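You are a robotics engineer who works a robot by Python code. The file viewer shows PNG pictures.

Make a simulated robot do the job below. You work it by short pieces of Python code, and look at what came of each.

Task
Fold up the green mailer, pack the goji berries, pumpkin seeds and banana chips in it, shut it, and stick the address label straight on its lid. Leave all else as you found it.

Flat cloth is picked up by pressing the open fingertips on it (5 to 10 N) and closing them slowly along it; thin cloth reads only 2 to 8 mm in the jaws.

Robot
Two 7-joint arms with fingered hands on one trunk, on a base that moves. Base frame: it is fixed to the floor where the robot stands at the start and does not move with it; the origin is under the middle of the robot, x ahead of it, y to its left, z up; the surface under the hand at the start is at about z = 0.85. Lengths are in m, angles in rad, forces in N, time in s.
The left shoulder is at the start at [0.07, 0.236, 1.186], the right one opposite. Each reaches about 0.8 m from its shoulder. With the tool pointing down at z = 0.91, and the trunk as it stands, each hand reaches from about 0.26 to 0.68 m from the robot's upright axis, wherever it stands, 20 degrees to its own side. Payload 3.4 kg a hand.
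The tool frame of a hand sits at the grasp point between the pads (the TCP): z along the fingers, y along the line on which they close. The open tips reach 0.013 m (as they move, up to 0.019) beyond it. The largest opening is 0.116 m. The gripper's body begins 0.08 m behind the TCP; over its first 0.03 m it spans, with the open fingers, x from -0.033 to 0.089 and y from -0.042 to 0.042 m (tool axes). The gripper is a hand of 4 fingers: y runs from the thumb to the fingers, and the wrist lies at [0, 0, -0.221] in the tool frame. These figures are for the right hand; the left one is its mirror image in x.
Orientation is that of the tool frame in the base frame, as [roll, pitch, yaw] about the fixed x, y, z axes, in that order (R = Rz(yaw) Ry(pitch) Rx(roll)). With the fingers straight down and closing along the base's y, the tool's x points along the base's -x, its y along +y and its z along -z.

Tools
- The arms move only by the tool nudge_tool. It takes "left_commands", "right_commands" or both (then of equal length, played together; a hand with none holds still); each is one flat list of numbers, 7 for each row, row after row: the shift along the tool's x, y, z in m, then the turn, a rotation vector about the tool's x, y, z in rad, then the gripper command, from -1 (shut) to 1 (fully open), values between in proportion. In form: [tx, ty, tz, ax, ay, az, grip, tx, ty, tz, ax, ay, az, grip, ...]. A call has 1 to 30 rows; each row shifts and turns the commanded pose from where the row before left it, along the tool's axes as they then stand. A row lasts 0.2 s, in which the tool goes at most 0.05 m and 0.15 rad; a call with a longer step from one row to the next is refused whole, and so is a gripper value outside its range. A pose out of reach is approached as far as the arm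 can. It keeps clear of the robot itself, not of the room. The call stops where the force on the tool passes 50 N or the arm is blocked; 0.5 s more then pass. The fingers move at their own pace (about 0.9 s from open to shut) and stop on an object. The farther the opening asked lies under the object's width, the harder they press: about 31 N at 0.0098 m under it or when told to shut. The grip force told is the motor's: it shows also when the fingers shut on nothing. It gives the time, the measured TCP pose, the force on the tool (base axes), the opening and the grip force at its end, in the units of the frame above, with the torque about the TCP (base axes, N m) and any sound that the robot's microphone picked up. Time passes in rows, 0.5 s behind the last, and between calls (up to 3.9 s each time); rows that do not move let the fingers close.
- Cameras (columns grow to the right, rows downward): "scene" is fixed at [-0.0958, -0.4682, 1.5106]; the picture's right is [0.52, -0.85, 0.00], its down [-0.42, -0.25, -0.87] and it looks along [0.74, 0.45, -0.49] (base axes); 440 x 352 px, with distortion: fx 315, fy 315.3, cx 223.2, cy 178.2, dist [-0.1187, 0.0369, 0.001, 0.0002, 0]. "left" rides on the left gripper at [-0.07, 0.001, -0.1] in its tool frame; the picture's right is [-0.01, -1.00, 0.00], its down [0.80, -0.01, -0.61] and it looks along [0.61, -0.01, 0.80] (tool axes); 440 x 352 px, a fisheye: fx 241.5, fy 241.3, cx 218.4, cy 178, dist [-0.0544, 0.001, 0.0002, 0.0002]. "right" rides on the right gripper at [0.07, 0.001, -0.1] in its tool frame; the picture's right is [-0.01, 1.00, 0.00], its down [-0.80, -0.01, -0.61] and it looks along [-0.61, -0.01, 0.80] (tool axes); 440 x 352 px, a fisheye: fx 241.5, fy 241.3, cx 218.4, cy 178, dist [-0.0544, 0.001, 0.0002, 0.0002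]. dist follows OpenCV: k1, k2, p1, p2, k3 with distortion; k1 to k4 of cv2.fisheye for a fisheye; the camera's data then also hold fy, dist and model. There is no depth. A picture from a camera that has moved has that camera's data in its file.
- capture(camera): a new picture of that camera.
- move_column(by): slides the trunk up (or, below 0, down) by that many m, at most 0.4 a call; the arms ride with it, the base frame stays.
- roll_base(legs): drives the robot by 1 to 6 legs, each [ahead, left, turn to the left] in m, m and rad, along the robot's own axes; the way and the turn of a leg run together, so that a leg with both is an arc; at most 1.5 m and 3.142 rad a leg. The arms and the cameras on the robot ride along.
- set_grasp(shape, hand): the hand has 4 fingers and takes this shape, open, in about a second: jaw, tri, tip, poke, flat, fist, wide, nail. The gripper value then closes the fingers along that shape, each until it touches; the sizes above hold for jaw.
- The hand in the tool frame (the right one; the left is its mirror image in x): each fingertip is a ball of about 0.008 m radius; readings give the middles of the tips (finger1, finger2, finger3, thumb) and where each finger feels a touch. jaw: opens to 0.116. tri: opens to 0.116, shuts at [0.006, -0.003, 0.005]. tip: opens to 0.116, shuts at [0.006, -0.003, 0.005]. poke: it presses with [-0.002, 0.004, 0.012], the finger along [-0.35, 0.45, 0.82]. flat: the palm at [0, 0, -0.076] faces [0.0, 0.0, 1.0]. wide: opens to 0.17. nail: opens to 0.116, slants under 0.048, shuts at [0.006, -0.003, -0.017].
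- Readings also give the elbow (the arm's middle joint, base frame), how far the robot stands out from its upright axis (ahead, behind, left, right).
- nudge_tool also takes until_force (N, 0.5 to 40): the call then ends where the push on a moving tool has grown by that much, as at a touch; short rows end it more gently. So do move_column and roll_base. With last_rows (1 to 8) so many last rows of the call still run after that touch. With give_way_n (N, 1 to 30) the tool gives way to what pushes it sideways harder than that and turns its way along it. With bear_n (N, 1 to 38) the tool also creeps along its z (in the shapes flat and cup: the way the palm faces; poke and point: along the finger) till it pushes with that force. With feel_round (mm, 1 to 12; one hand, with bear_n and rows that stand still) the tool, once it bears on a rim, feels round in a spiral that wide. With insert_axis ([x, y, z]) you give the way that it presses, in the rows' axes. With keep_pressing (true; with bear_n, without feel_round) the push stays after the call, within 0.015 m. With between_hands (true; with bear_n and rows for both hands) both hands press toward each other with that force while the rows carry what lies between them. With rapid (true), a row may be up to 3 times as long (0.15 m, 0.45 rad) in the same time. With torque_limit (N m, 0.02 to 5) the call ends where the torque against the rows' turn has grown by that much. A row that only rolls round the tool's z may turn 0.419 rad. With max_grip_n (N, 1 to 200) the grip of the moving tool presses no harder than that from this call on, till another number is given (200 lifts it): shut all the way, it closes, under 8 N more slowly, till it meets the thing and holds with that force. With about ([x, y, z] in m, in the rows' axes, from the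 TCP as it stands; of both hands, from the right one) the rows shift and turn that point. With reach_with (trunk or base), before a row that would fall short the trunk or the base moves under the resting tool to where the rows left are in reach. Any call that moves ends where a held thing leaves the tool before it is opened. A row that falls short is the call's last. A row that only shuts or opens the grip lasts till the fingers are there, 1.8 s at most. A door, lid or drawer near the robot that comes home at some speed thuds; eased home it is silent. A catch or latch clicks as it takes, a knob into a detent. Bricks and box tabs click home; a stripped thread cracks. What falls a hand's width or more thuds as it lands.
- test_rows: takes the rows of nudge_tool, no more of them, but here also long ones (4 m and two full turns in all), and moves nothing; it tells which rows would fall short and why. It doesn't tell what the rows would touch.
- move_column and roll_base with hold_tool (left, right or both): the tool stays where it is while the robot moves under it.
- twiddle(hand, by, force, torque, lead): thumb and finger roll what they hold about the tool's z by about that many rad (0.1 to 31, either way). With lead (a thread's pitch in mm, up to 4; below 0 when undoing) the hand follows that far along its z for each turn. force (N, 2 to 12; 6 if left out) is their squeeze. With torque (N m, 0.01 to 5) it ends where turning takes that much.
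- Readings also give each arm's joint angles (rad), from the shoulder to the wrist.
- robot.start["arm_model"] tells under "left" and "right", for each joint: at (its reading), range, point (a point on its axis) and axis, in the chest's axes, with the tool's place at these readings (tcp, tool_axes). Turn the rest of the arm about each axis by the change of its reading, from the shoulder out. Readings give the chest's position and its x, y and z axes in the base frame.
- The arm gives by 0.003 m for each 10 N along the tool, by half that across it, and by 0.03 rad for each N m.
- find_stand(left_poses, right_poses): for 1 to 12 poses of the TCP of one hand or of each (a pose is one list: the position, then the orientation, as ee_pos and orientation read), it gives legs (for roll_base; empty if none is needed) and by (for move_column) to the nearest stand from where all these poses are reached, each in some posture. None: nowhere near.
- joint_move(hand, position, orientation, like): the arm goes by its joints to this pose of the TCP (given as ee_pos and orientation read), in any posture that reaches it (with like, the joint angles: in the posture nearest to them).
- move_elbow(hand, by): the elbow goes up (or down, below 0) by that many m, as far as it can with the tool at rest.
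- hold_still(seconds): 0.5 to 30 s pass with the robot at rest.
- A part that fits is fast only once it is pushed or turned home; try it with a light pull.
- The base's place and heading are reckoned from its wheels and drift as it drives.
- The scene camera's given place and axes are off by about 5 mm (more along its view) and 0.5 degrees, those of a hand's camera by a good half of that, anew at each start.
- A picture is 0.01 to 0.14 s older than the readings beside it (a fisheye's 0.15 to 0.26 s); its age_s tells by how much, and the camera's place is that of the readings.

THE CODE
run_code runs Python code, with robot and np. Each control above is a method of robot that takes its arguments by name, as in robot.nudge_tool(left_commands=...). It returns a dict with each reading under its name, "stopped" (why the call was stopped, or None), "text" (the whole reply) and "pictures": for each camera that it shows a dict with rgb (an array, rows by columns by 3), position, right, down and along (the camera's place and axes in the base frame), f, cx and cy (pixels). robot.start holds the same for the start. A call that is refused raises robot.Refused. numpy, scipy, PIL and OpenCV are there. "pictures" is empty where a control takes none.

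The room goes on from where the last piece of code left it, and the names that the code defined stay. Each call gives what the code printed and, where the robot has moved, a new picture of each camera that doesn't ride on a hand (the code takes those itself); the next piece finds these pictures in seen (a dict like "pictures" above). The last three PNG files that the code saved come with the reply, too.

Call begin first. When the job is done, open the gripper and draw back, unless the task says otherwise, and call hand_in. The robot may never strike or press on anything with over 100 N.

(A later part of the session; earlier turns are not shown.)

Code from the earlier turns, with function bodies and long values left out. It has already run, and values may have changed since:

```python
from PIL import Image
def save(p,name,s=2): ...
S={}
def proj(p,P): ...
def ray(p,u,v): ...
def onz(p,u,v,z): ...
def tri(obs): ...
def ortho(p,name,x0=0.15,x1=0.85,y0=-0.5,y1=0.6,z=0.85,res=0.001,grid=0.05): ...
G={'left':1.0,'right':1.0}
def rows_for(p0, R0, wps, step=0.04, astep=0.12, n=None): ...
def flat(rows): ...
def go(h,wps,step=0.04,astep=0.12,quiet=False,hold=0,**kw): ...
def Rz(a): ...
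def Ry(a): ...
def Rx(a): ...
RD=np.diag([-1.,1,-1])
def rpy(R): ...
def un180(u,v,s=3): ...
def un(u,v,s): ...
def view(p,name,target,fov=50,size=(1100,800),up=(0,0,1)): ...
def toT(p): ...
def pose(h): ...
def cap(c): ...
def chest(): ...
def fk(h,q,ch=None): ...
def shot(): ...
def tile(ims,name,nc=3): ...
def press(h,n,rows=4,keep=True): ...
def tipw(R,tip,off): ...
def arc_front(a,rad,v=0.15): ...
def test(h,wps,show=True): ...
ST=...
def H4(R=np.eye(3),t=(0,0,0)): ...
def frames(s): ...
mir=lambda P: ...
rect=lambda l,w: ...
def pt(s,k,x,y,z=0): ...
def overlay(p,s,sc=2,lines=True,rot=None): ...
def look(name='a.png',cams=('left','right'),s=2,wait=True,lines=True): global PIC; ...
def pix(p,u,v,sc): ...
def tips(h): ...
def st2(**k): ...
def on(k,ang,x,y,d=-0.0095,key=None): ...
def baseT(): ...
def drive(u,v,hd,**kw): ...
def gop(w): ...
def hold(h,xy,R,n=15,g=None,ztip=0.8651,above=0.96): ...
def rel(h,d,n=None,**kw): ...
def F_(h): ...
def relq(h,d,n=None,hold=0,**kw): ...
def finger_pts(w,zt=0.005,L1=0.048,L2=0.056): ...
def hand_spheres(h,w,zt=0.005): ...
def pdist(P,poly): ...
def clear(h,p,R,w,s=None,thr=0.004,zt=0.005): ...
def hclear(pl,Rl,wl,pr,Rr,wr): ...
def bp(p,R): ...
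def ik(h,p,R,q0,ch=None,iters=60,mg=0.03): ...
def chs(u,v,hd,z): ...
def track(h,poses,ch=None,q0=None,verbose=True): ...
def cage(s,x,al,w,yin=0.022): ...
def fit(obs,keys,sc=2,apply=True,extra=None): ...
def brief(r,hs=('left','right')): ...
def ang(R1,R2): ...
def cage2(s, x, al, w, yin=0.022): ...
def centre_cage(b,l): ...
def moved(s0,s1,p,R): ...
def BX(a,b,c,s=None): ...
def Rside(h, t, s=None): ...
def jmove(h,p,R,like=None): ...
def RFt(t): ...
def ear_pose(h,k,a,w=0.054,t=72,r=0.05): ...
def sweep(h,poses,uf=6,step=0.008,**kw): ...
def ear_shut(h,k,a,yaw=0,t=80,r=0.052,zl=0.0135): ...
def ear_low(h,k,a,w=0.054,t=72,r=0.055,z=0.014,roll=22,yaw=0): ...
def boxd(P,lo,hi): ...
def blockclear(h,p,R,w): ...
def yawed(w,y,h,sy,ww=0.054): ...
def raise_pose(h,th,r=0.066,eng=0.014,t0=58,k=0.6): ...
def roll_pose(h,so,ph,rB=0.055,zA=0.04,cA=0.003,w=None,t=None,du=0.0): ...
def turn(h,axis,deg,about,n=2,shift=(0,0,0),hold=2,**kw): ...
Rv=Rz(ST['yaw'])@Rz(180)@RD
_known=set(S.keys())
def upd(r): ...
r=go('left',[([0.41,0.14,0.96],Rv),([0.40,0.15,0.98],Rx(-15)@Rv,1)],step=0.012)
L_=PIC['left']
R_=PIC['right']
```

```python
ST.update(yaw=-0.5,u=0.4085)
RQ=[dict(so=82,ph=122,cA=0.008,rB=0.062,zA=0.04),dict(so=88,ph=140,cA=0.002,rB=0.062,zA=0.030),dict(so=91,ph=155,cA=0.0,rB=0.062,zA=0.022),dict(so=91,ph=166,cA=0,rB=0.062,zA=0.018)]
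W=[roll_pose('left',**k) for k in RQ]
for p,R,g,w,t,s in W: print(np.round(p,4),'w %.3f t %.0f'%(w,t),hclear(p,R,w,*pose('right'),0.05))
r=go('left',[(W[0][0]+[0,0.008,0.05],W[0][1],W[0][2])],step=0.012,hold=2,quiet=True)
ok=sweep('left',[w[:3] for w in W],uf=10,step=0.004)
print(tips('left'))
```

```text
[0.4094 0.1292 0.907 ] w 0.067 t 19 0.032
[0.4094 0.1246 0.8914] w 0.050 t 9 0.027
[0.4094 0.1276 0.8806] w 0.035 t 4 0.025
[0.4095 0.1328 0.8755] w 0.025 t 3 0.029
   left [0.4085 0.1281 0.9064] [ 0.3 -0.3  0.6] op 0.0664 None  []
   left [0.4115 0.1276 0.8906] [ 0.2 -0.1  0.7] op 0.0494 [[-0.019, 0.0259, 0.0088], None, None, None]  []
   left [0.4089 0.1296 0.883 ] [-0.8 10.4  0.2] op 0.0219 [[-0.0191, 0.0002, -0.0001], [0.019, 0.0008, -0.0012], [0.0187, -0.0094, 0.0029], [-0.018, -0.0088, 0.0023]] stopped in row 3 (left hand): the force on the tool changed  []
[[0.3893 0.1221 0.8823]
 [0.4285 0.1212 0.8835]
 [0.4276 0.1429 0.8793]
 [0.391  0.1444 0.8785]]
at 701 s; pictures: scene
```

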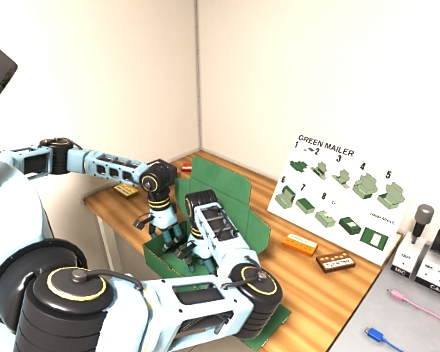

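```python
G['left']=-1
r=relq('left',[0,0.003,0],n=2,hold=3); brief(r)
for i in range(4):
    f=F_('left')
    if abs(f[1])<1.5: break
    r=relq('left',[0,np.clip(f[1]*0.0005,-0.003,0.003),0],n=1,hold=3); brief(r,('left',))
look(cams=('left','right'))
```

```text
t=702.3 stop=None
  left pT=[0.4097 0.1308 0.8829] z=[ 0.  -0.1 -1. ] y=[-0.  -1.   0.1] F=[-1.   9.3  0.1] op=0.0181 gf=31.3 elb=[0.25 0.41 1.14]
  right pT=[ 0.4227 -0.0158  0.8673] z=[ 0. -0. -1.] y=[ 0.  1. -0.] F=[ 0.9 -7.5 25.4] op=0.0481 gf=0.1 elb=[ 0.27 -0.28  1.09]
  | left_touch: [[-0.0193, 0.002, -0.0009], [0.0177, 0.0018, 0.0001], [0.0192, -0.007, 0.0029], [-0.018, -0.0081, 0.0015]]
  | right_touch: [[0.0192, 0.0351, 0.0127], [-0.0179, 0.0368, 0.013], [-0.0178, -0.0363, 0.0136], [0.0189, -0.0342, 0.0132]]
t=703.8 stop=None
  left pT=[0.4102 0.1321 0.8831] z=[-0.   -0.1  -0.99] y=[-0.   -0.99  0.1 ] F=[ 0.7  2.6 -0.1] op=0.0174 gf=30.4 elb=[0.25 0.41 1.15]
  | left_touch: [[-0.0194, 0.0021, 0.0009], [0.0192, 0.0029, -0.0007], [0.0196, -0.0066, 0.0025], [-0.0177, -0.0067, 0.0021]]
t=706.2 stop=None
  left pT=[0.4091 0.1325 0.8843] z=[ 0.   -0.1  -0.99] y=[-0.   -0.99  0.1 ] F=[ 0.3 -2.1 -4.3] op=0.0169 gf=31.2 elb=[0.24 0.41 1.14]
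  | left_touch: [[-0.0195, 0.003, 0.0004], [0.0191, 0.0032, 0.001], [0.0184, -0.006, 0.0028], [-0.0188, -0.0065, 0.0023]]
t=707.8 stop=None
  left pT=[0.4089 0.1323 0.8847] z=[ 0.   -0.1  -0.99] y=[-0.   -0.99  0.1 ] F=[-0.7  1.3 -5.5] op=0.0171 gf=30.5 elb=[0.25 0.41 1.14]
  | left_touch: [[-0.0188, 0.0029, 0.0003], [0.0192, 0.0032, 0.0011], [0.0192, -0.0058, 0.0033], [-0.0182, -0.0063, 0.0025]]
at 708 s; pictures: scene, a.png, b.png
```

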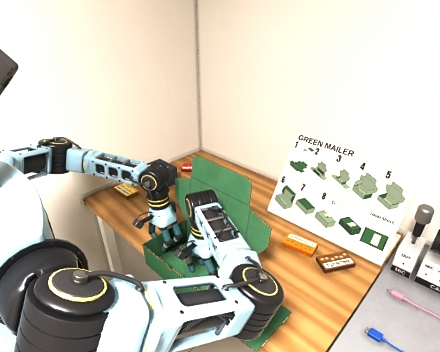

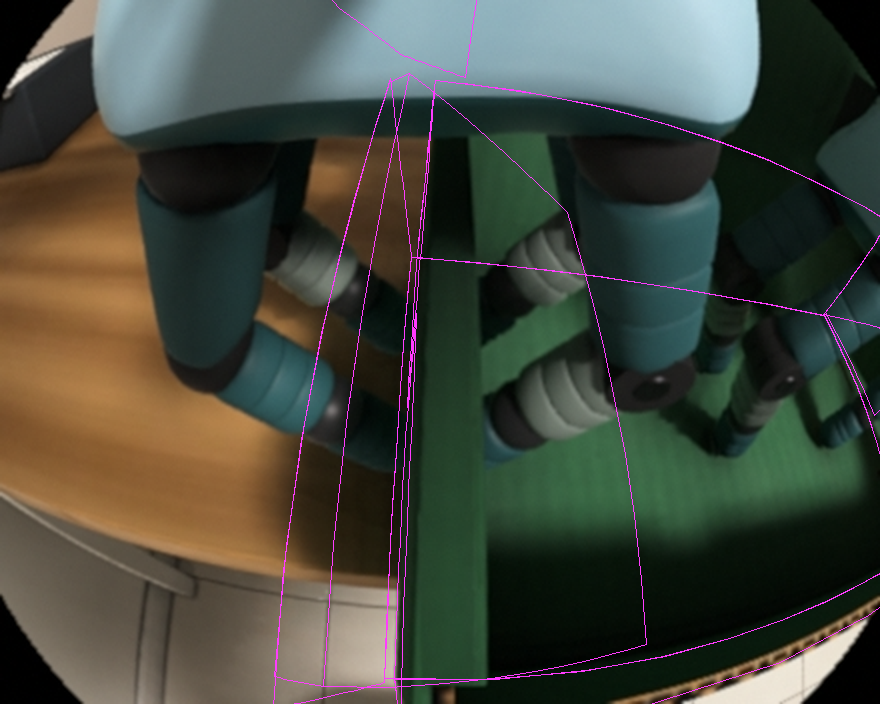

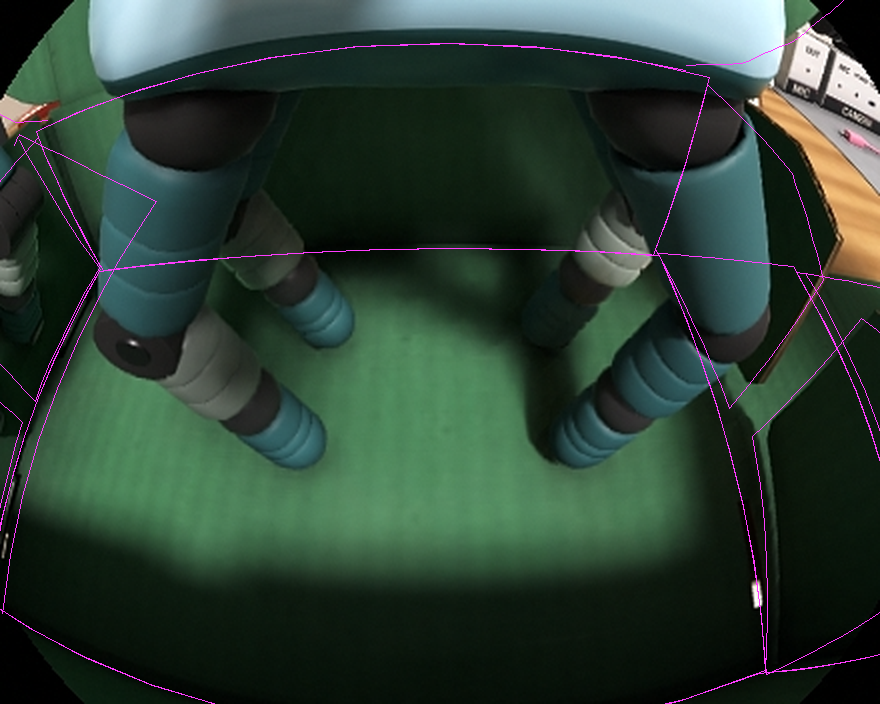

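```python
ST.update(v=0.017,sL=90,iL=180)
for i in range(4):
    r=turn('left',[1,0,0],3,tips('left')[2:].mean(0),n=2,hold=2,shift=(0,0,-0.003)); brief(r,('left',))
    if F_('left')[2]>22: break
look(cams=('left','right'),lines=False,s=2.5)
```

```text
t=709.8 stop=None
  left pT=[0.4092 0.1332 0.8828] z=[ 0.   -0.06 -1.  ] y=[-0.01 -1.    0.06] F=[-2.7  5.3  0.5] op=0.0171 gf=31.0 elb=[0.25 0.4  1.14]
  | left_touch: [[-0.0191, 0.003, 0.0009], [0.0192, 0.0038, 0.0016], [0.0182, -0.0054, 0.002], [-0.0179, -0.0063, 0.0028]]
t=710.7 stop=None
  left pT=[0.4096 0.133  0.8823] z=[ 0.01 -0.01 -1.  ] y=[-0.01 -1.    0.01] F=[-3.7  6.1  2.1] op=0.0172 gf=31.0 elb=[0.26 0.39 1.14]
  | left_touch: [[-0.019, 0.0029, 0.0011], [0.0183, 0.0027, 0.0013], [0.0186, -0.0066, 0.0017], [-0.0195, -0.0058, 0.0012]]
t=712.2 stop=None
  left pT=[0.4112 0.1323 0.8827] z=[ 0.    0.05 -1.  ] y=[-0.01 -1.   -0.05] F=[-1.3  4.7  9.8] op=0.0178 gf=31.1 elb=[0.26 0.38 1.15]
  | left_touch: [[-0.0181, 0.0031, 0.0009], [0.0193, 0.0032, -0.0008], [0.0188, -0.0074, 0.0024], [-0.0191, -0.0072, 0.0012]]
t=713.7 stop=None
  left pT=[0.4104 0.1313 0.8809] z=[ 0.01  0.1  -0.99] y=[-0.   -0.99 -0.1 ] F=[-3.   2.8 21. ] op=0.0188 gf=31.4 elb=[0.27 0.37 1.15]
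  | left_touch: [[-0.0192, 0.0017, -0.0001], [0.0195, 0.001, -0.0003], [0.0183, -0.0075, 0.0026], [-0.0191, -0.0072, 0.0011]]
at 714 s; pictures: scene, a.png, b.png
```

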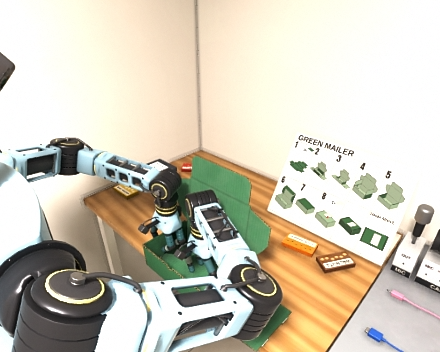

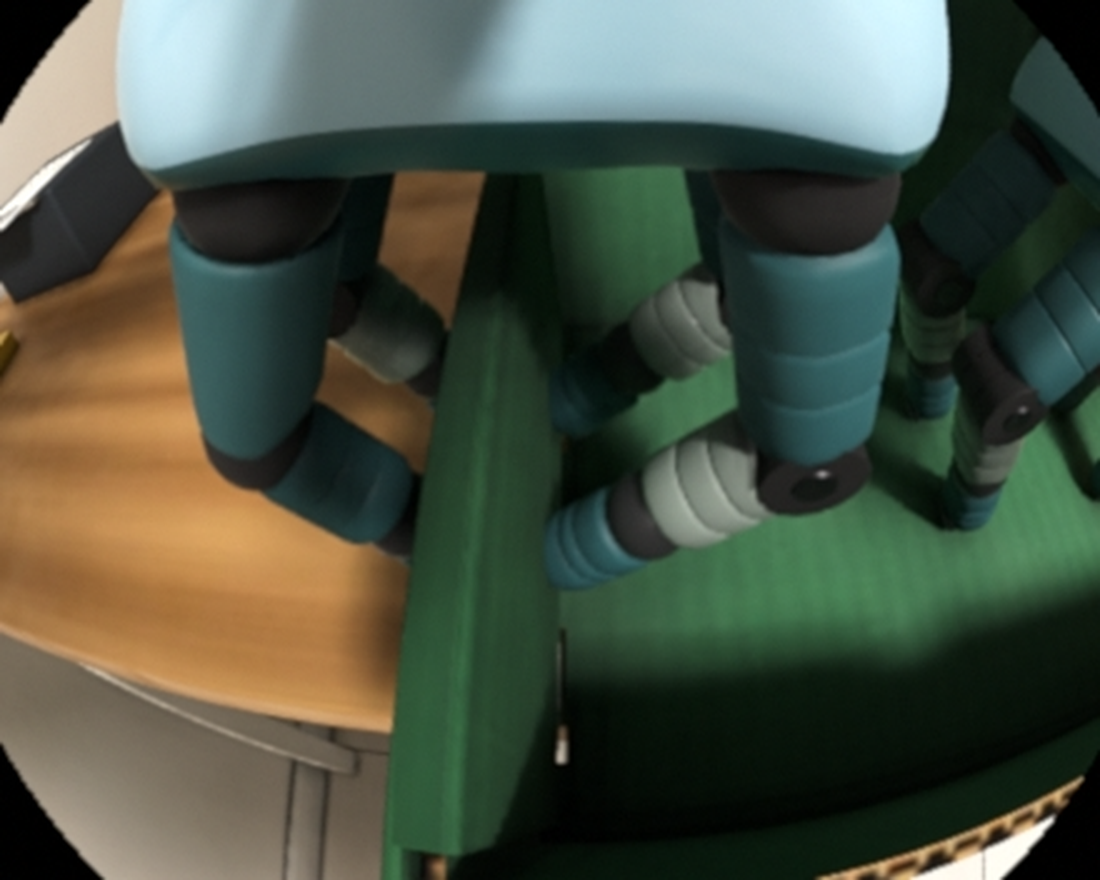

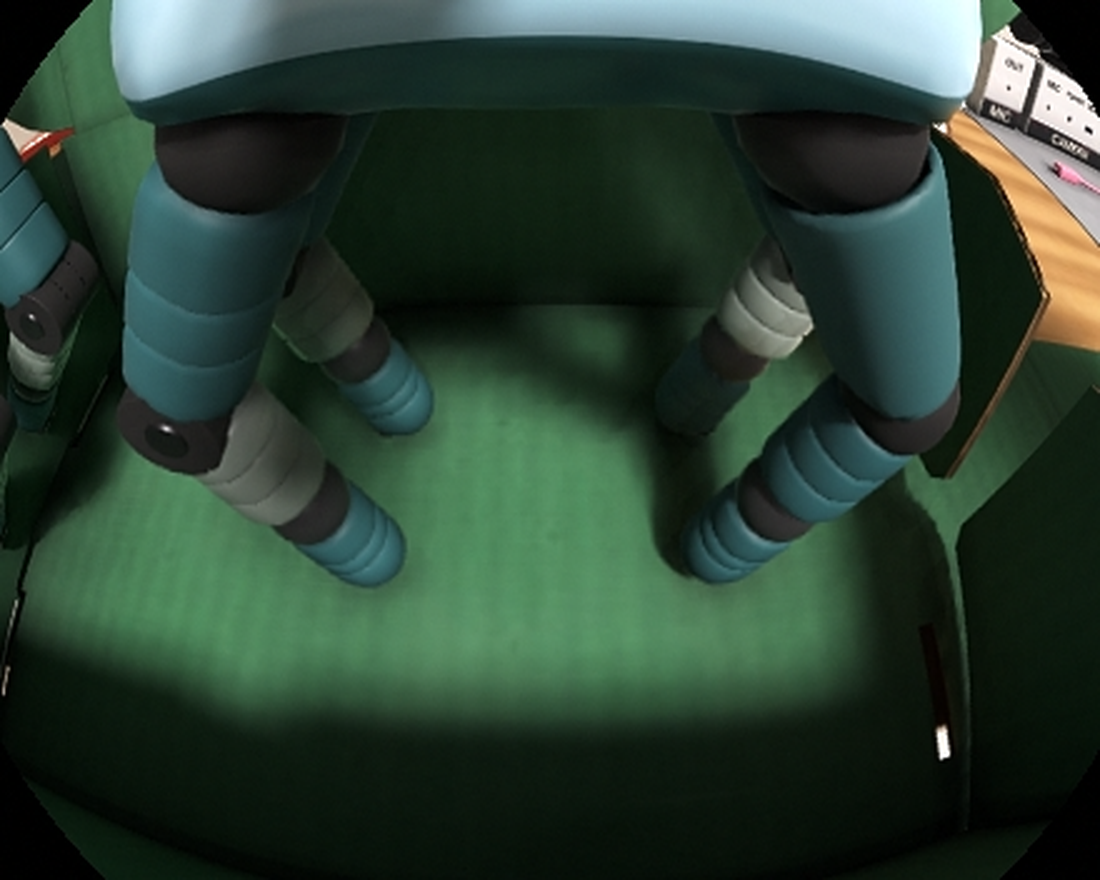

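```python
L_=PIC['left']; R_=PIC['right']
def boost(im,g=0.55): 
    a=np.asarray(im).astype(float)/255; return Image.fromarray((255*a**g).astype(np.uint8))
t1=BX(-0.04,0.114,0.003); t2=BX(0.04,0.114,0.003)
boost(view(L_,None,t1,40,size=(700,900),up=(1,0,0))).save('a.png')
boost(view(R_,None,BX(-0.005,0.114,0.003),50,size=(1200,500))).save('b.png')
```

```text
at 714 s; pictures: a.png, b.png
```

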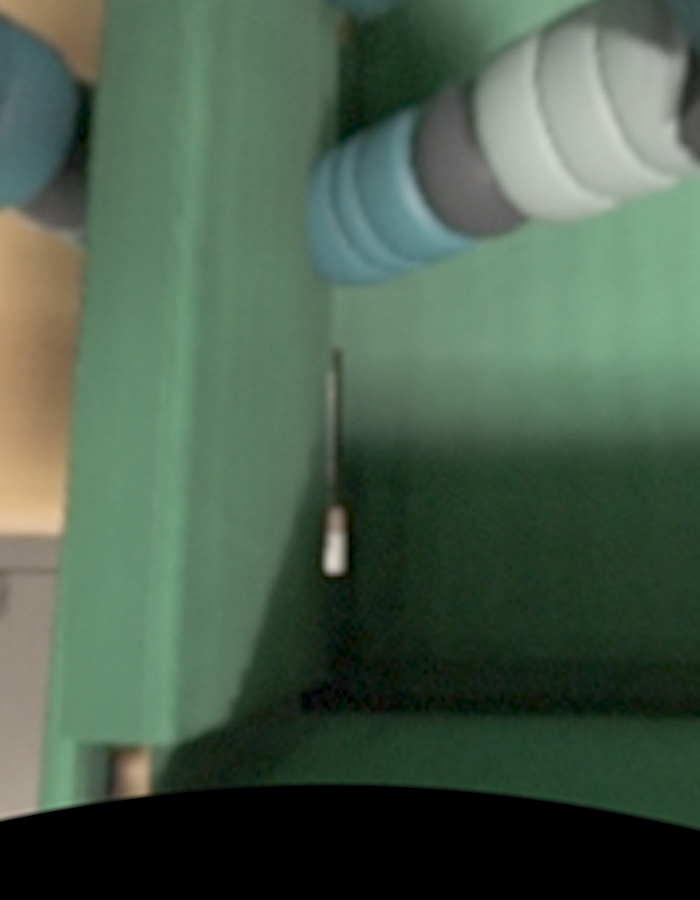

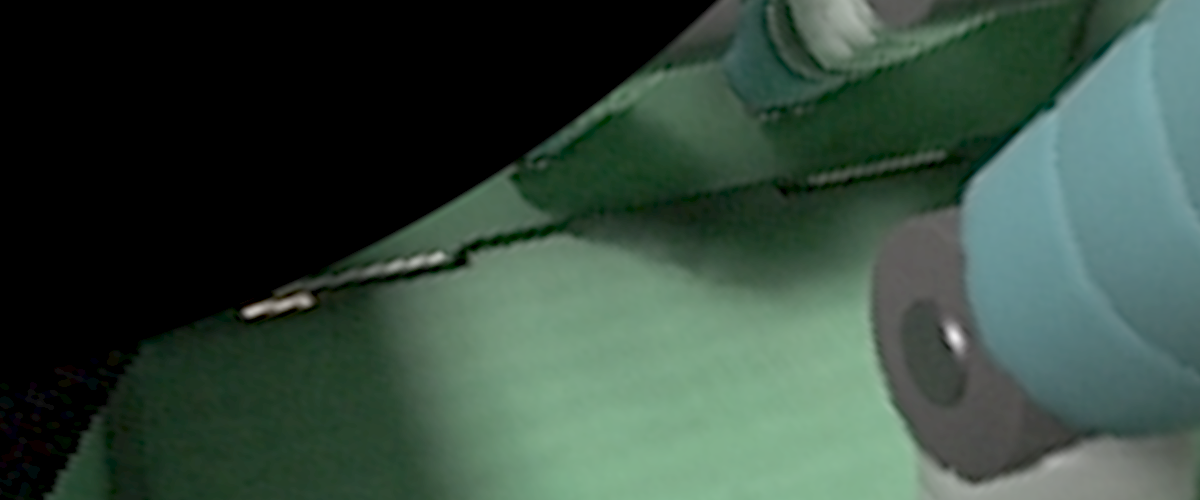

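```python
for w in (0.012,0.018,0.024,0.030,0.036):
    G['left']=gop(w); r=relq('left',[0,0,0],n=1,hold=3); print(w,S['left_opening'],S['left_gripper_force'],np.round(F_('left'),1),r.get('left_touch'))
look(cams=('left',),lines=False,s=2.5); R_=cap('right'); boost(view(R_,None,BX(-0.005,0.114,0.003),50,size=(1200,500))).save('b.png')
```

```text
0.012 0.0178 18.3 [-3.5  3.3  0.7] [[-0.0192, 0.0025, 0.0013], [0.0193, 0.0016, -0.0003], [0.0188, -0.0077, 0.0012], [-0.0188, -0.0082, 0.0024]]
0.018 0.0181 0.1 [-1.  -0.1  2.2] [[-0.0184, 0.0017, 0.0019], [0.0193, 0.0018, 0.0005], [0.0191, -0.007, 0.0026], [-0.0189, -0.0075, 0.0021]]
0.024 0.0223 0.0 [-0.2  1.2  1.1] [[-0.0182, 0.0026, 0.0024], [0.0193, 0.0024, 0.0006], [0.0185, -0.0083, 0.0021], [-0.0185, -0.0072, 0.0017]]
0.03 0.0317 0.0 [-0.3 -0.8 -0.4] [None, [0.0197, 0.0159, 0.0073], None, None]
0.036 0.0377 0.0 [-0.4  0.2  0.9] [[-0.0189, 0.0188, 0.0072], None, None, None]
at 725 s; pictures: scene, a.png, b.png
```

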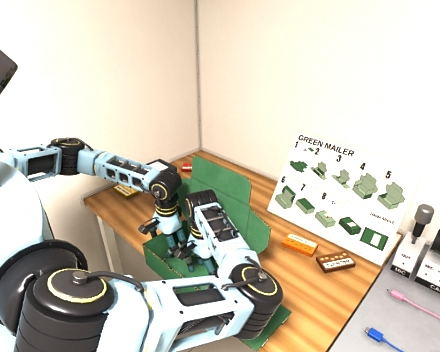

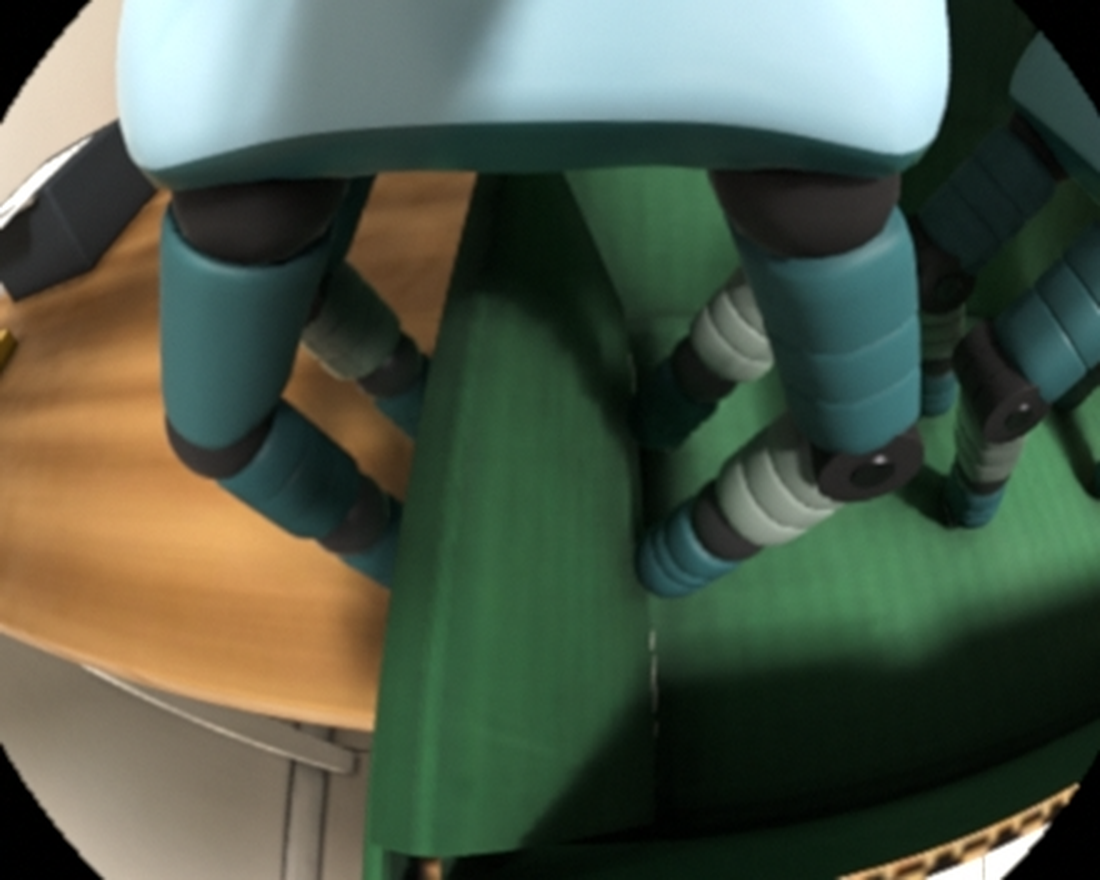

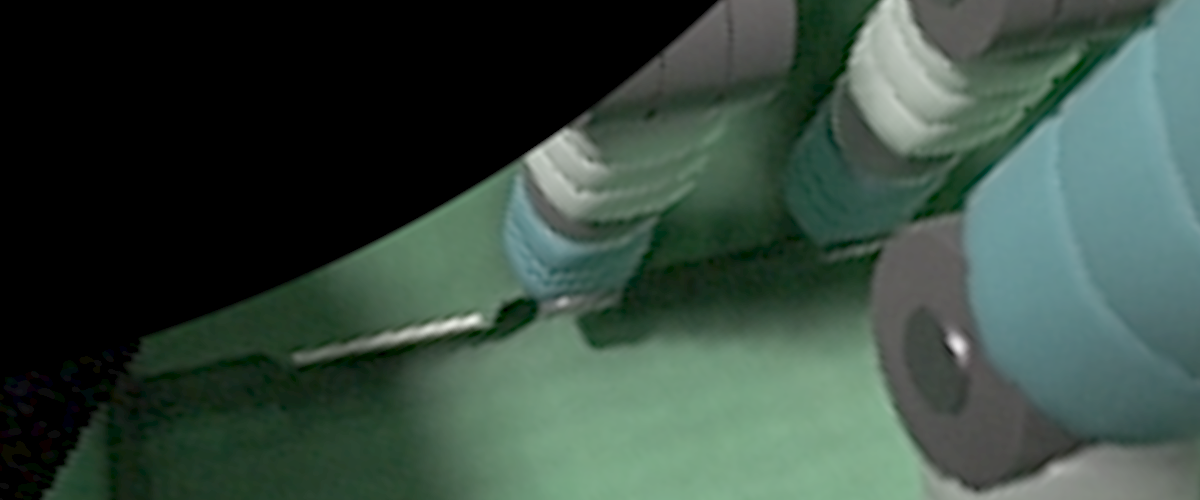

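```python
Rv=Rz(ST['yaw'])@Rz(180)@RD
p,R=pose('left')
r=go('left',[(p+[0,0,0.02],Rv,gop(0.07)),([0.41,0.15,0.985],Rv,gop(0.1))],step=0.008,astep=0.05)
r=upd(robot.set_grasp(shape='nail',hand='left')); G['left']=1
for w in (0.116,0.09,0.07,0.05,0.03,0.012):
    G['left']=gop(w); r=relq('left',[0,0,0],n=1,hold=3); print(w,S['left_opening'],S['left_fingertips'][0],S['left_fingertips'][3])
G['left']=gop(0.09); r=relq('left',[0,0,0],n=1,hold=4)
ST.update(sL=85,iL=138)
look(cams=('left','right'),s=2.5)
```

```text
t=728.1 stop=None
  left pT=[0.4102 0.1514 0.9757] z=[-0. -0. -1.] y=[-0.01 -1.    0.  ] F=[-0.2 -0.5 -0.5] op=0.0991 gf=0.1 elb=[0.26 0.41 1.18]
0.116 0.1149 [-0.019, 0.0664, 0.0051] [-0.0191, -0.0663, 0.0053]
0.09 0.091 [-0.0179, 0.0536, 0.0043] [-0.0191, -0.0535, 0.0058]
0.07 0.0699 [-0.019, 0.0429, 0.0035] [-0.0192, -0.0428, 0.002]
0.05 0.05 [-0.0194, 0.0301, -0.012] [-0.0189, -0.0304, -0.0123]
0.03 0.0304 [-0.0188, 0.0236, -0.0172] [-0.0193, -0.0231, -0.0185]
0.012 0.0117 [-0.019, 0.0137, -0.0169] [-0.0193, -0.0141, -0.0169]
at 745 s; pictures: scene, a.png, b.png
```

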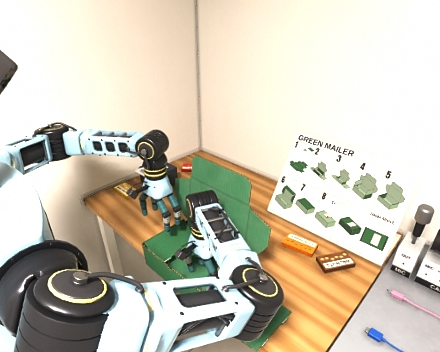

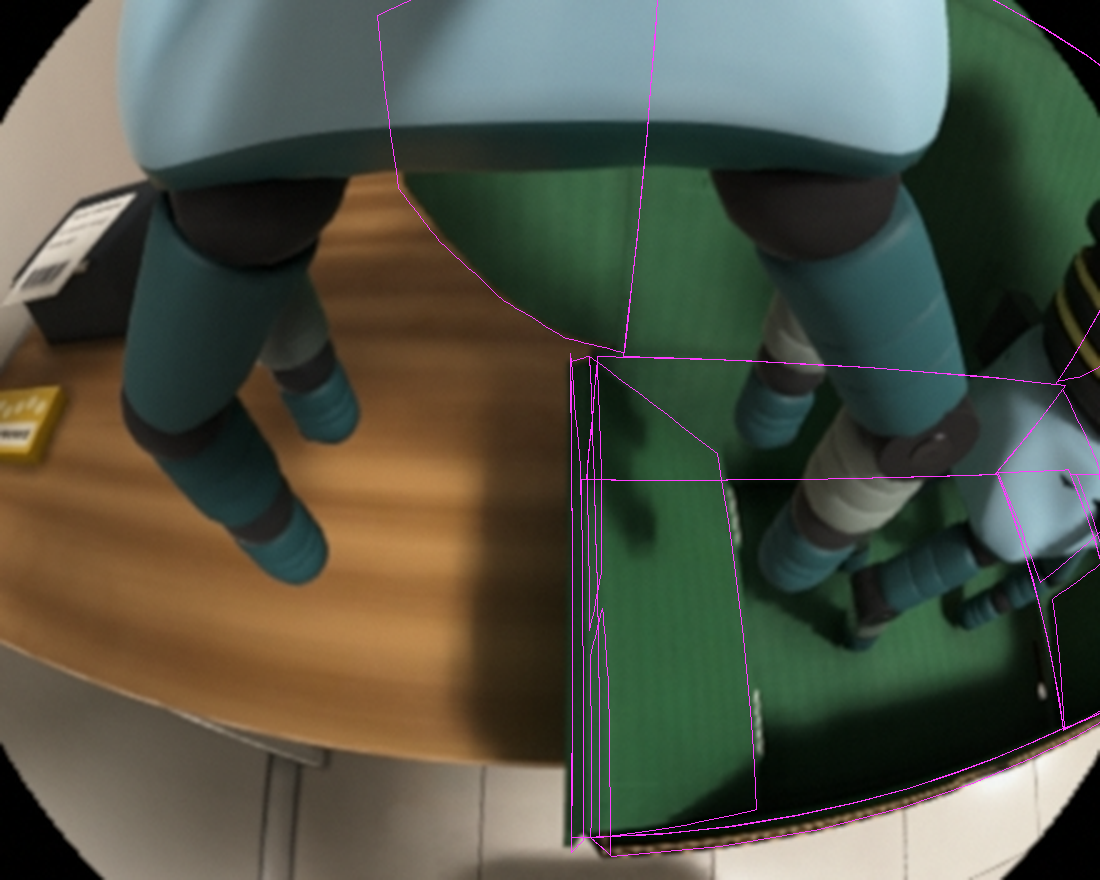

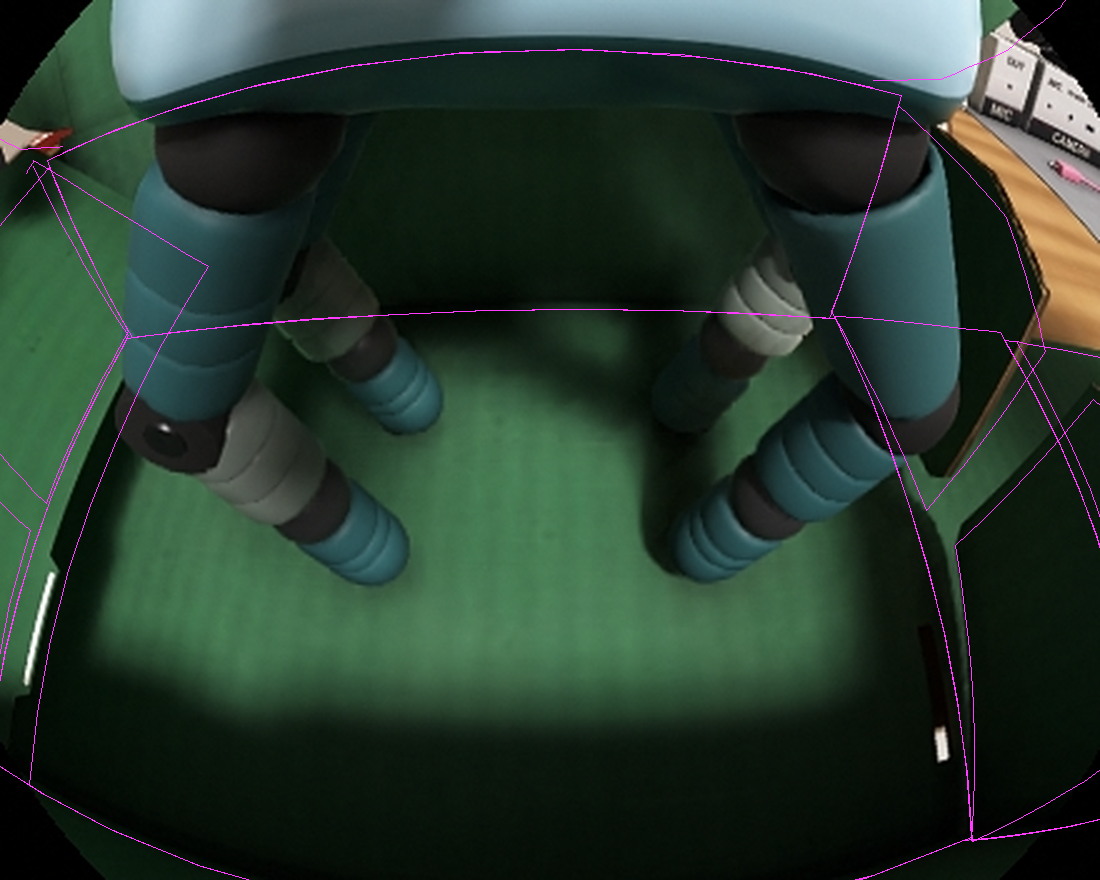

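```python
ST['v']=0.0175
p,R=pose('right'); r=go('right',[(p+[0,0,0.015],R)],step=0.008,quiet=True)
RR=Rz(ST['yaw'])@RD
r=hold('right',BX(0.012,-0.054,0)[:2],RR,20,g=gop(0.03),above=0.88)
c=BX(0,0.117,0)
def at(z): return np.array([c[0],c[1],0.85+z])
r=go('left',[(at(0.075),Rv,gop(0.085))],step=0.012,quiet=True)
ok=sweep('left',[(at(0.042),Rv,gop(0.085)),(at(0.034),Rv,gop(0.07)),(at(0.020),Rv,gop(0.05)),(at(0.013),Rv,gop(0.03))],uf=12,step=0.004)
print(tips('left'))
look(cams=('left',),lines=False)
```

```text
t=750.1 stop=None
  right pT=[ 0.4212 -0.0386  0.8639] z=[-0. -0. -1.] y=[ 0.  1. -0.] F=[-1.1 -3.2 17.1] op=0.0276 gf=2.7 elb=[ 0.26 -0.3   1.1 ]
  | right_touch: [[0.0222, 0.0146, 0.0116], [-0.0179, 0.0139, 0.0108], [-0.0168, -0.0139, 0.0107], [0.0172, -0.0204, 0.0111]]
   left [0.4089 0.1352 0.8935] [0.3 0.7 0.6] op 0.0848 None  []
   left [0.4104 0.1342 0.8813] [ 0.3 -0.   0.4] op 0.07 None  []
   left [0.4087 0.1349 0.8708] [ 0.5 -1.1 -0.4] op 0.0494 [None, [0.0191, 0.0231, -0.0096], None, None]  []
   left [0.4097 0.1352 0.862 ] [-0.3 -1.5 -0.7] op 0.0197 [[-0.0188, 0.0074, -0.0204], [0.0192, 0.0072, -0.0192], [0.0188, -0.0054, -0.023], None]  []
[[0.3912 0.1208 0.8832]
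 [0.429  0.1205 0.8823]
 [0.429  0.1475 0.8846]
 [0.3912 0.1523 0.8819]]
at 759 s; pictures: scene, a.png
```

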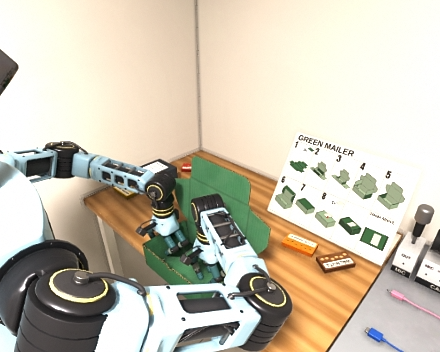

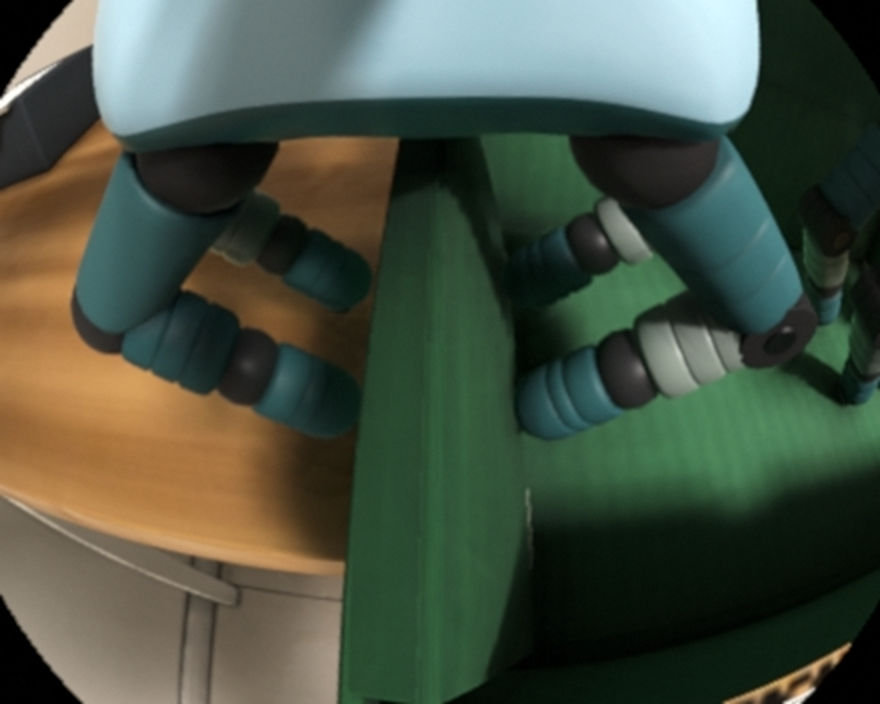

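```python
G['left']=-1
r=relq('left',[0,0,0],n=1,hold=3,max_grip_n=15); brief(r,('left',))
for i in range(8):
    r=relq('left',[0,0,-0.002],n=1,hold=2); print(np.round(pose('left')[0],4),np.round(F_('left'),1),S['left_opening'],S['left_gripper_force'],r.get('left_touch'))
    if F_('left')[2]>25: break
look(cams=('left',),lines=False); R_=cap('right'); boost(view(R_,None,BX(-0.005,0.114,0.003),50,size=(1200,500))).save('b.png')
```

```text
t=761.8 stop=None
  left pT=[0.4103 0.1396 0.8603] z=[-0.01 -0.   -1.  ] y=[-0.01 -1.    0.  ] F=[-1.1  9.4  0.4] op=0.0036 gf=15.4 elb=[0.25 0.39 1.13]
  | left_touch: [[-0.0195, 0.0097, -0.0199], [0.0187, 0.0098, -0.0198], [0.0195, 0.0009, -0.0192], [-0.0193, 0.0015, -0.0192]]
[0.4103 0.1395 0.86  ] [ 1.3 11.   1.5] 0.0038 15.0 [[-0.0193, 0.01, -0.0201], [0.0185, 0.0104, -0.0199], [0.0181, 0.0012, -0.0189], [-0.0193, 0.0003, -0.019]]
[0.4096 0.1398 0.8606] [ 0.7 11.6  3.4] 0.0039 15.2 [[-0.0191, 0.0103, -0.02], [0.0189, 0.0098, -0.0202], [0.0189, 0.0003, -0.0189], [-0.0187, 0.0002, -0.0199]]
[0.4099 0.14   0.8592] [ 0.9 12.9  9.1] 0.0048 15.1 [[-0.0182, 0.0104, -0.0202], [0.0182, 0.0101, -0.0196], [0.0187, 0.0008, -0.0198], [-0.0186, 0.0015, -0.0198]]
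[0.4096 0.1394 0.8584] [-1.4 11.9 12.4] 0.0054 15.1 [[-0.0182, 0.0115, -0.0197], [0.0194, 0.0121, -0.0205], [0.0192, 0.0017, -0.0201], [-0.0189, 0.0023, -0.0212]]
[0.4099 0.1406 0.8581] [ 0.8 12.3 14.8] 0.0057 14.9 [[-0.0195, 0.0104, -0.0209], [0.0192, 0.0103, -0.0202], [0.0194, 0.0005, -0.0198], [-0.018, 0.0013, -0.0197]]
[0.4099 0.1406 0.8578] [-0.1 13.6 17.7] 0.0057 15.3 [[-0.0191, 0.0105, -0.0208], [0.0193, 0.0102, -0.0208], [0.019, 0.0009, -0.0213], [-0.0182, 0.0014, -0.0207]]
[0.4101 0.1399 0.8583] [-2.4 16.7 22.2] 0.0062 14.6 [[-0.0192, 0.0098, -0.0219], [0.0192, 0.01, -0.022], [0.0188, 0.0003, -0.021], [-0.0184, 0.001, -0.0211]]
[0.4101 0.14   0.8578] [-1.7 14.2 25.1] 0.0065 14.9 [[-0.019, 0.01, -0.0221], [0.019, 0.0107, -0.0228], [0.0193, 0.0019, -0.0204], [-0.0187, 0.0011, -0.0208]]
at 768 s; pictures: scene, a.png, b.png
```

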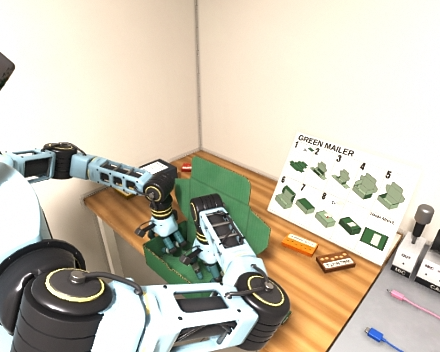

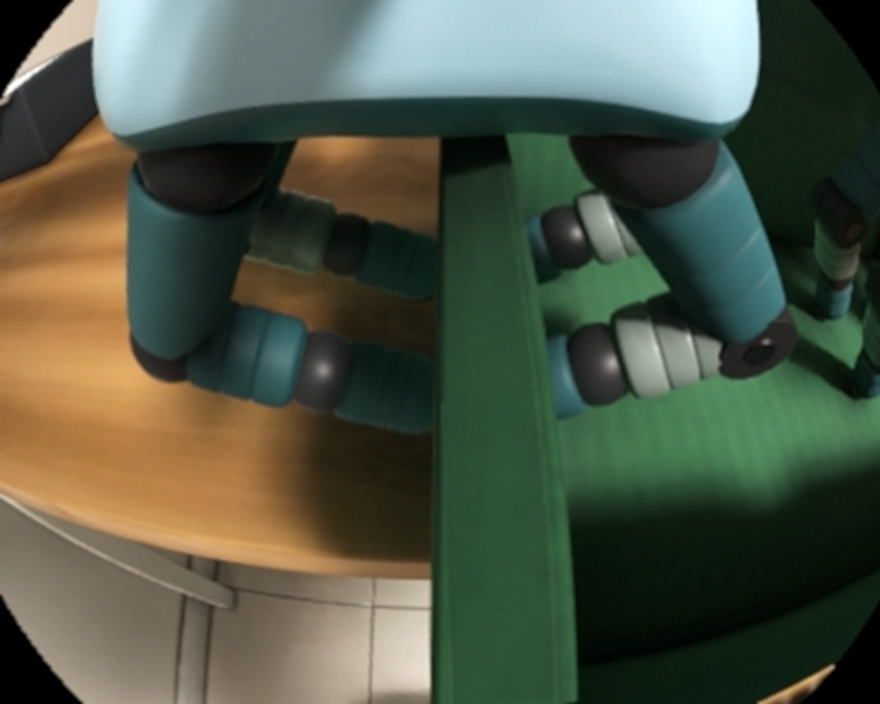

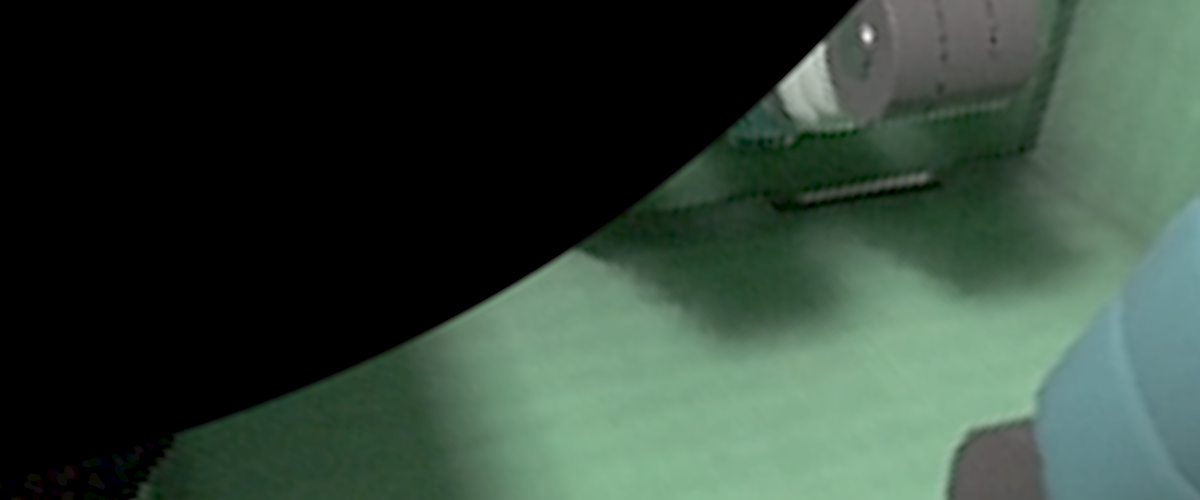

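```python
r=upd(robot.hold_still(seconds=0.6)); brief(r); print(r['text'])
look(cams=('left','right','scene'),s=2,lines=False)
```

```text
t=768.5 stop=None
  left pT=[0.411  0.1392 0.8566] z=[ 0.   -0.01 -1.  ] y=[-0.01 -1.    0.01] F=[-0.1 15.9 25.6] op=0.0066 gf=15.1 elb=[0.25 0.39 1.13]
  right pT=[ 0.4191 -0.0356  0.8669] z=[ 0.   -0.01 -1.  ] y=[ 0.    1.   -0.01] F=[ 3.4 -3.3 18.7] op=0.0303 gf=0.6 elb=[ 0.26 -0.3   1.1 ]
  | left_touch: [[-0.0191, 0.0112, -0.0218], [0.0191, 0.0099, -0.0223], [0.0191, 0.0009, -0.0211], [-0.0188, 0.0011, -0.0207]]
  | right_touch: [[0.02, 0.0205, 0.0125], [-0.0167, 0.0204, 0.0121], [-0.0167, -0.0209, 0.013], [0.0199, -0.0224, 0.0124]]
time: 768.5
left_ee_pos: [0.431, 0.0507, 0.8566]
left_orientation: [3.135, -0.001, -0.223]
left_wrist_force: [3.2, 15.6, 25.6]
left_mean force: [1.98, 15.32, 25.51]
left_torque: [-0.39, 0.17, -0.17]
left_opening: 0.0066
left_gripper_force: 15.1
left_shape: nail
left_fingertips: [[-0.0194, 0.0162, -0.0224], [0.0189, 0.016, -0.0222], [0.0188, -0.0037, -0.0207], [-0.0188, -0.0035, -0.021]]
left_touch: [[-0.0191, 0.0112, -0.0218], [0.0191, 0.0099, -0.0223], [0.0191, 0.0009, -0.0211], [-0.0188, 0.0011, -0.0207]]
left_joint angles: [1.197, 0.632, -1.548, 1.716, -1.897, 1.417, 2.663]
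left_elbow: [0.3294, 0.3319, 1.1297]
right_ee_pos: [0.4025, -0.122, 0.8669]
right_orientation: [-3.134, 0.004, 2.931]
right_wrist_force: [2.6, -3.9, 18.7]
right_mean force: [2.6, -3.49, 18.79]
right_still pressing with: 20
right_torque: [-0.27, 0.21, 0.04]
right_opening: 0.0303
right_gripper_force: 0.6
right_shape: jaw
right_fingertips: [[0.0194, 0.0177, 0.0022], [-0.0198, 0.0195, 0.0027], [-0.0187, -0.0205, 0.0032], [0.0191, -0.0208, 0.0027]]
right_touch: [[0.02, 0.0205, 0.0125], [-0.0167, 0.0204, 0.0121], [-0.0167, -0.0209, 0.013], [0.0199, -0.0224, 0.0124]]
right_joint angles: [1.061, 0.403, -1.346, 1.574, 1.101, -1.587, -0.456]
right_elbow: [0.1934, -0.3433, 1.0968]
trunk travel left (down, up): [-0.725, 0.215]
robot x, y, heading: [-0.0357, 0.0288, -0.212]
stands out: [0.506, 0.263, 0.44, 0.383]
chest position: [-0.0351, 0.0308, 1.2171]
chest axes: [[0.9778, -0.2093, 0.0015], [0.2093, 0.9778, -0.0024], [-0.0009, 0.0027, 1.0]]
at 769 s; pictures: scene, a.png, b.png, c.png
```

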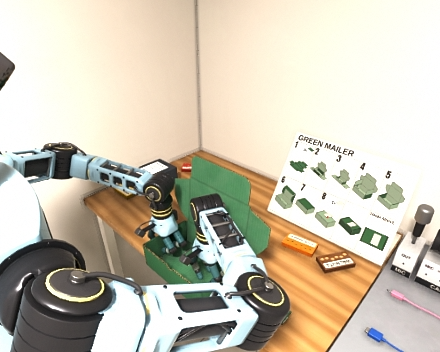

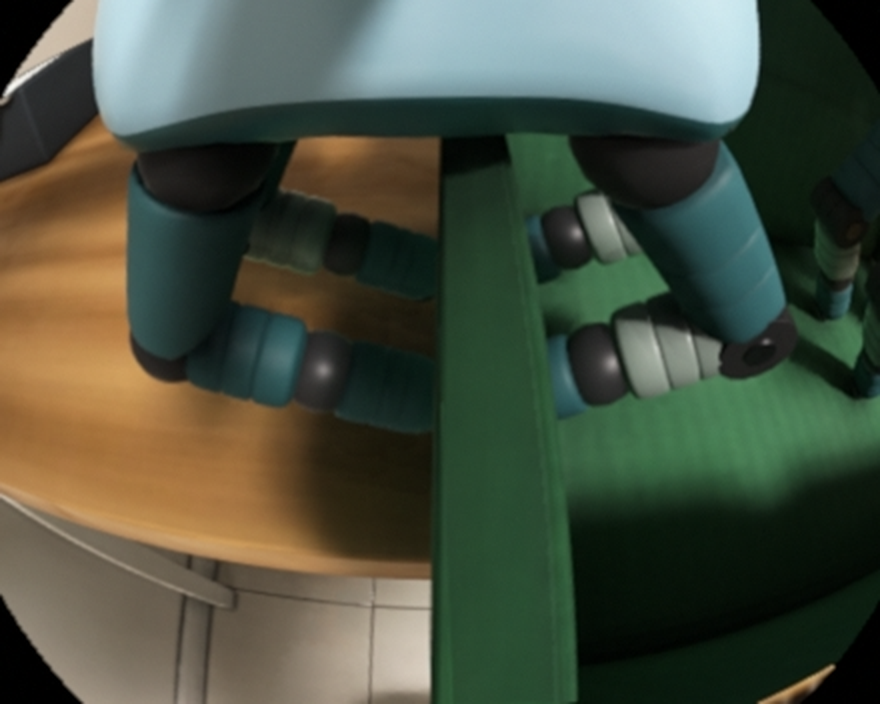

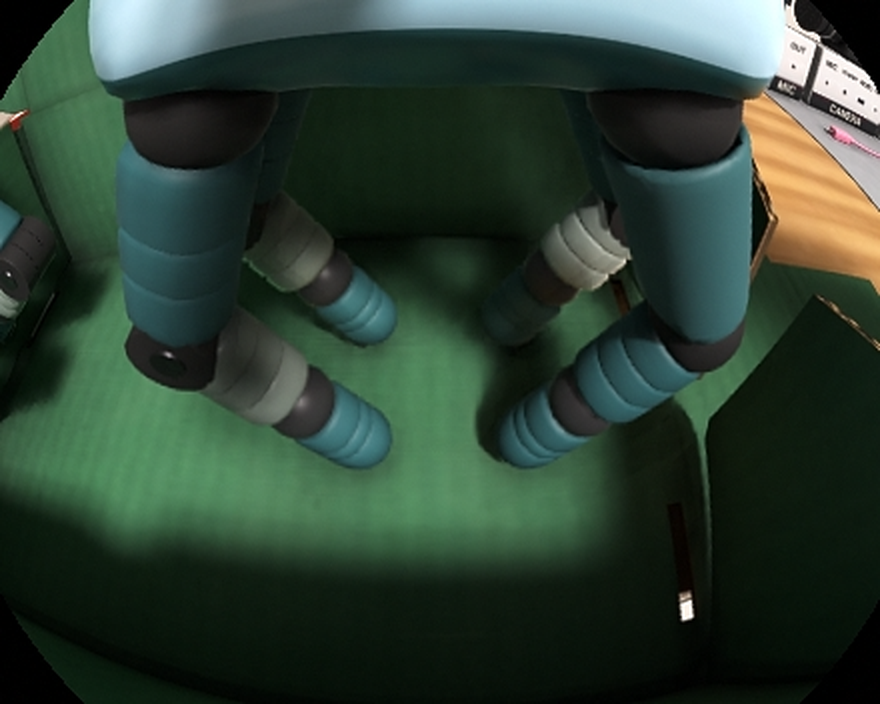

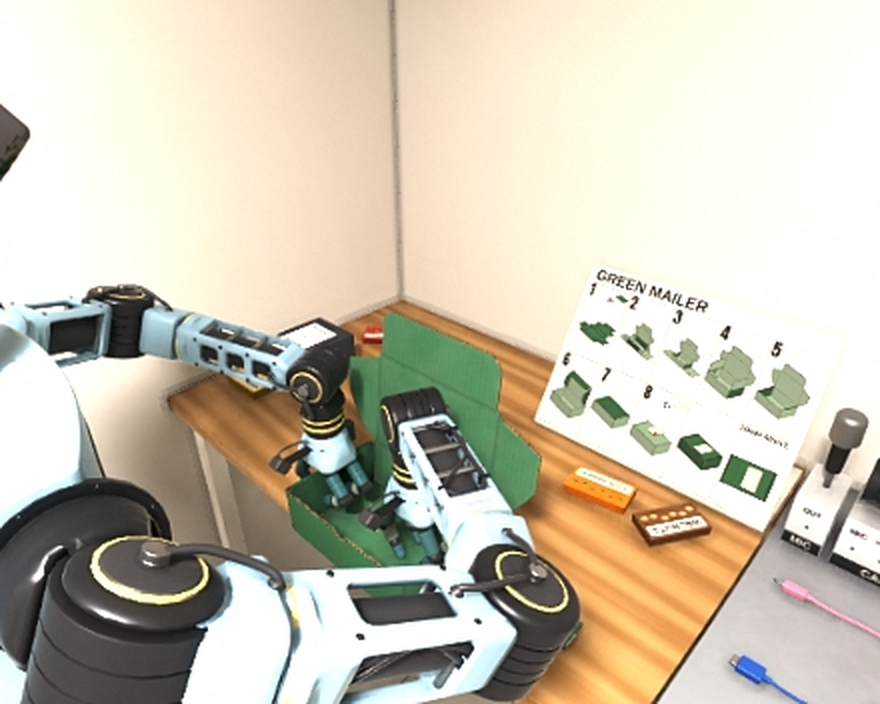

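```python
from PIL import Image
im=PIC['right']['rgb'][110:200,0:70]
im=(255*(im/255.)**0.55).astype(np.uint8)
Image.fromarray(im).resize((700,900),Image.BICUBIC).save('a.png')
```

```text
at 769 s; pictures: a.png
```

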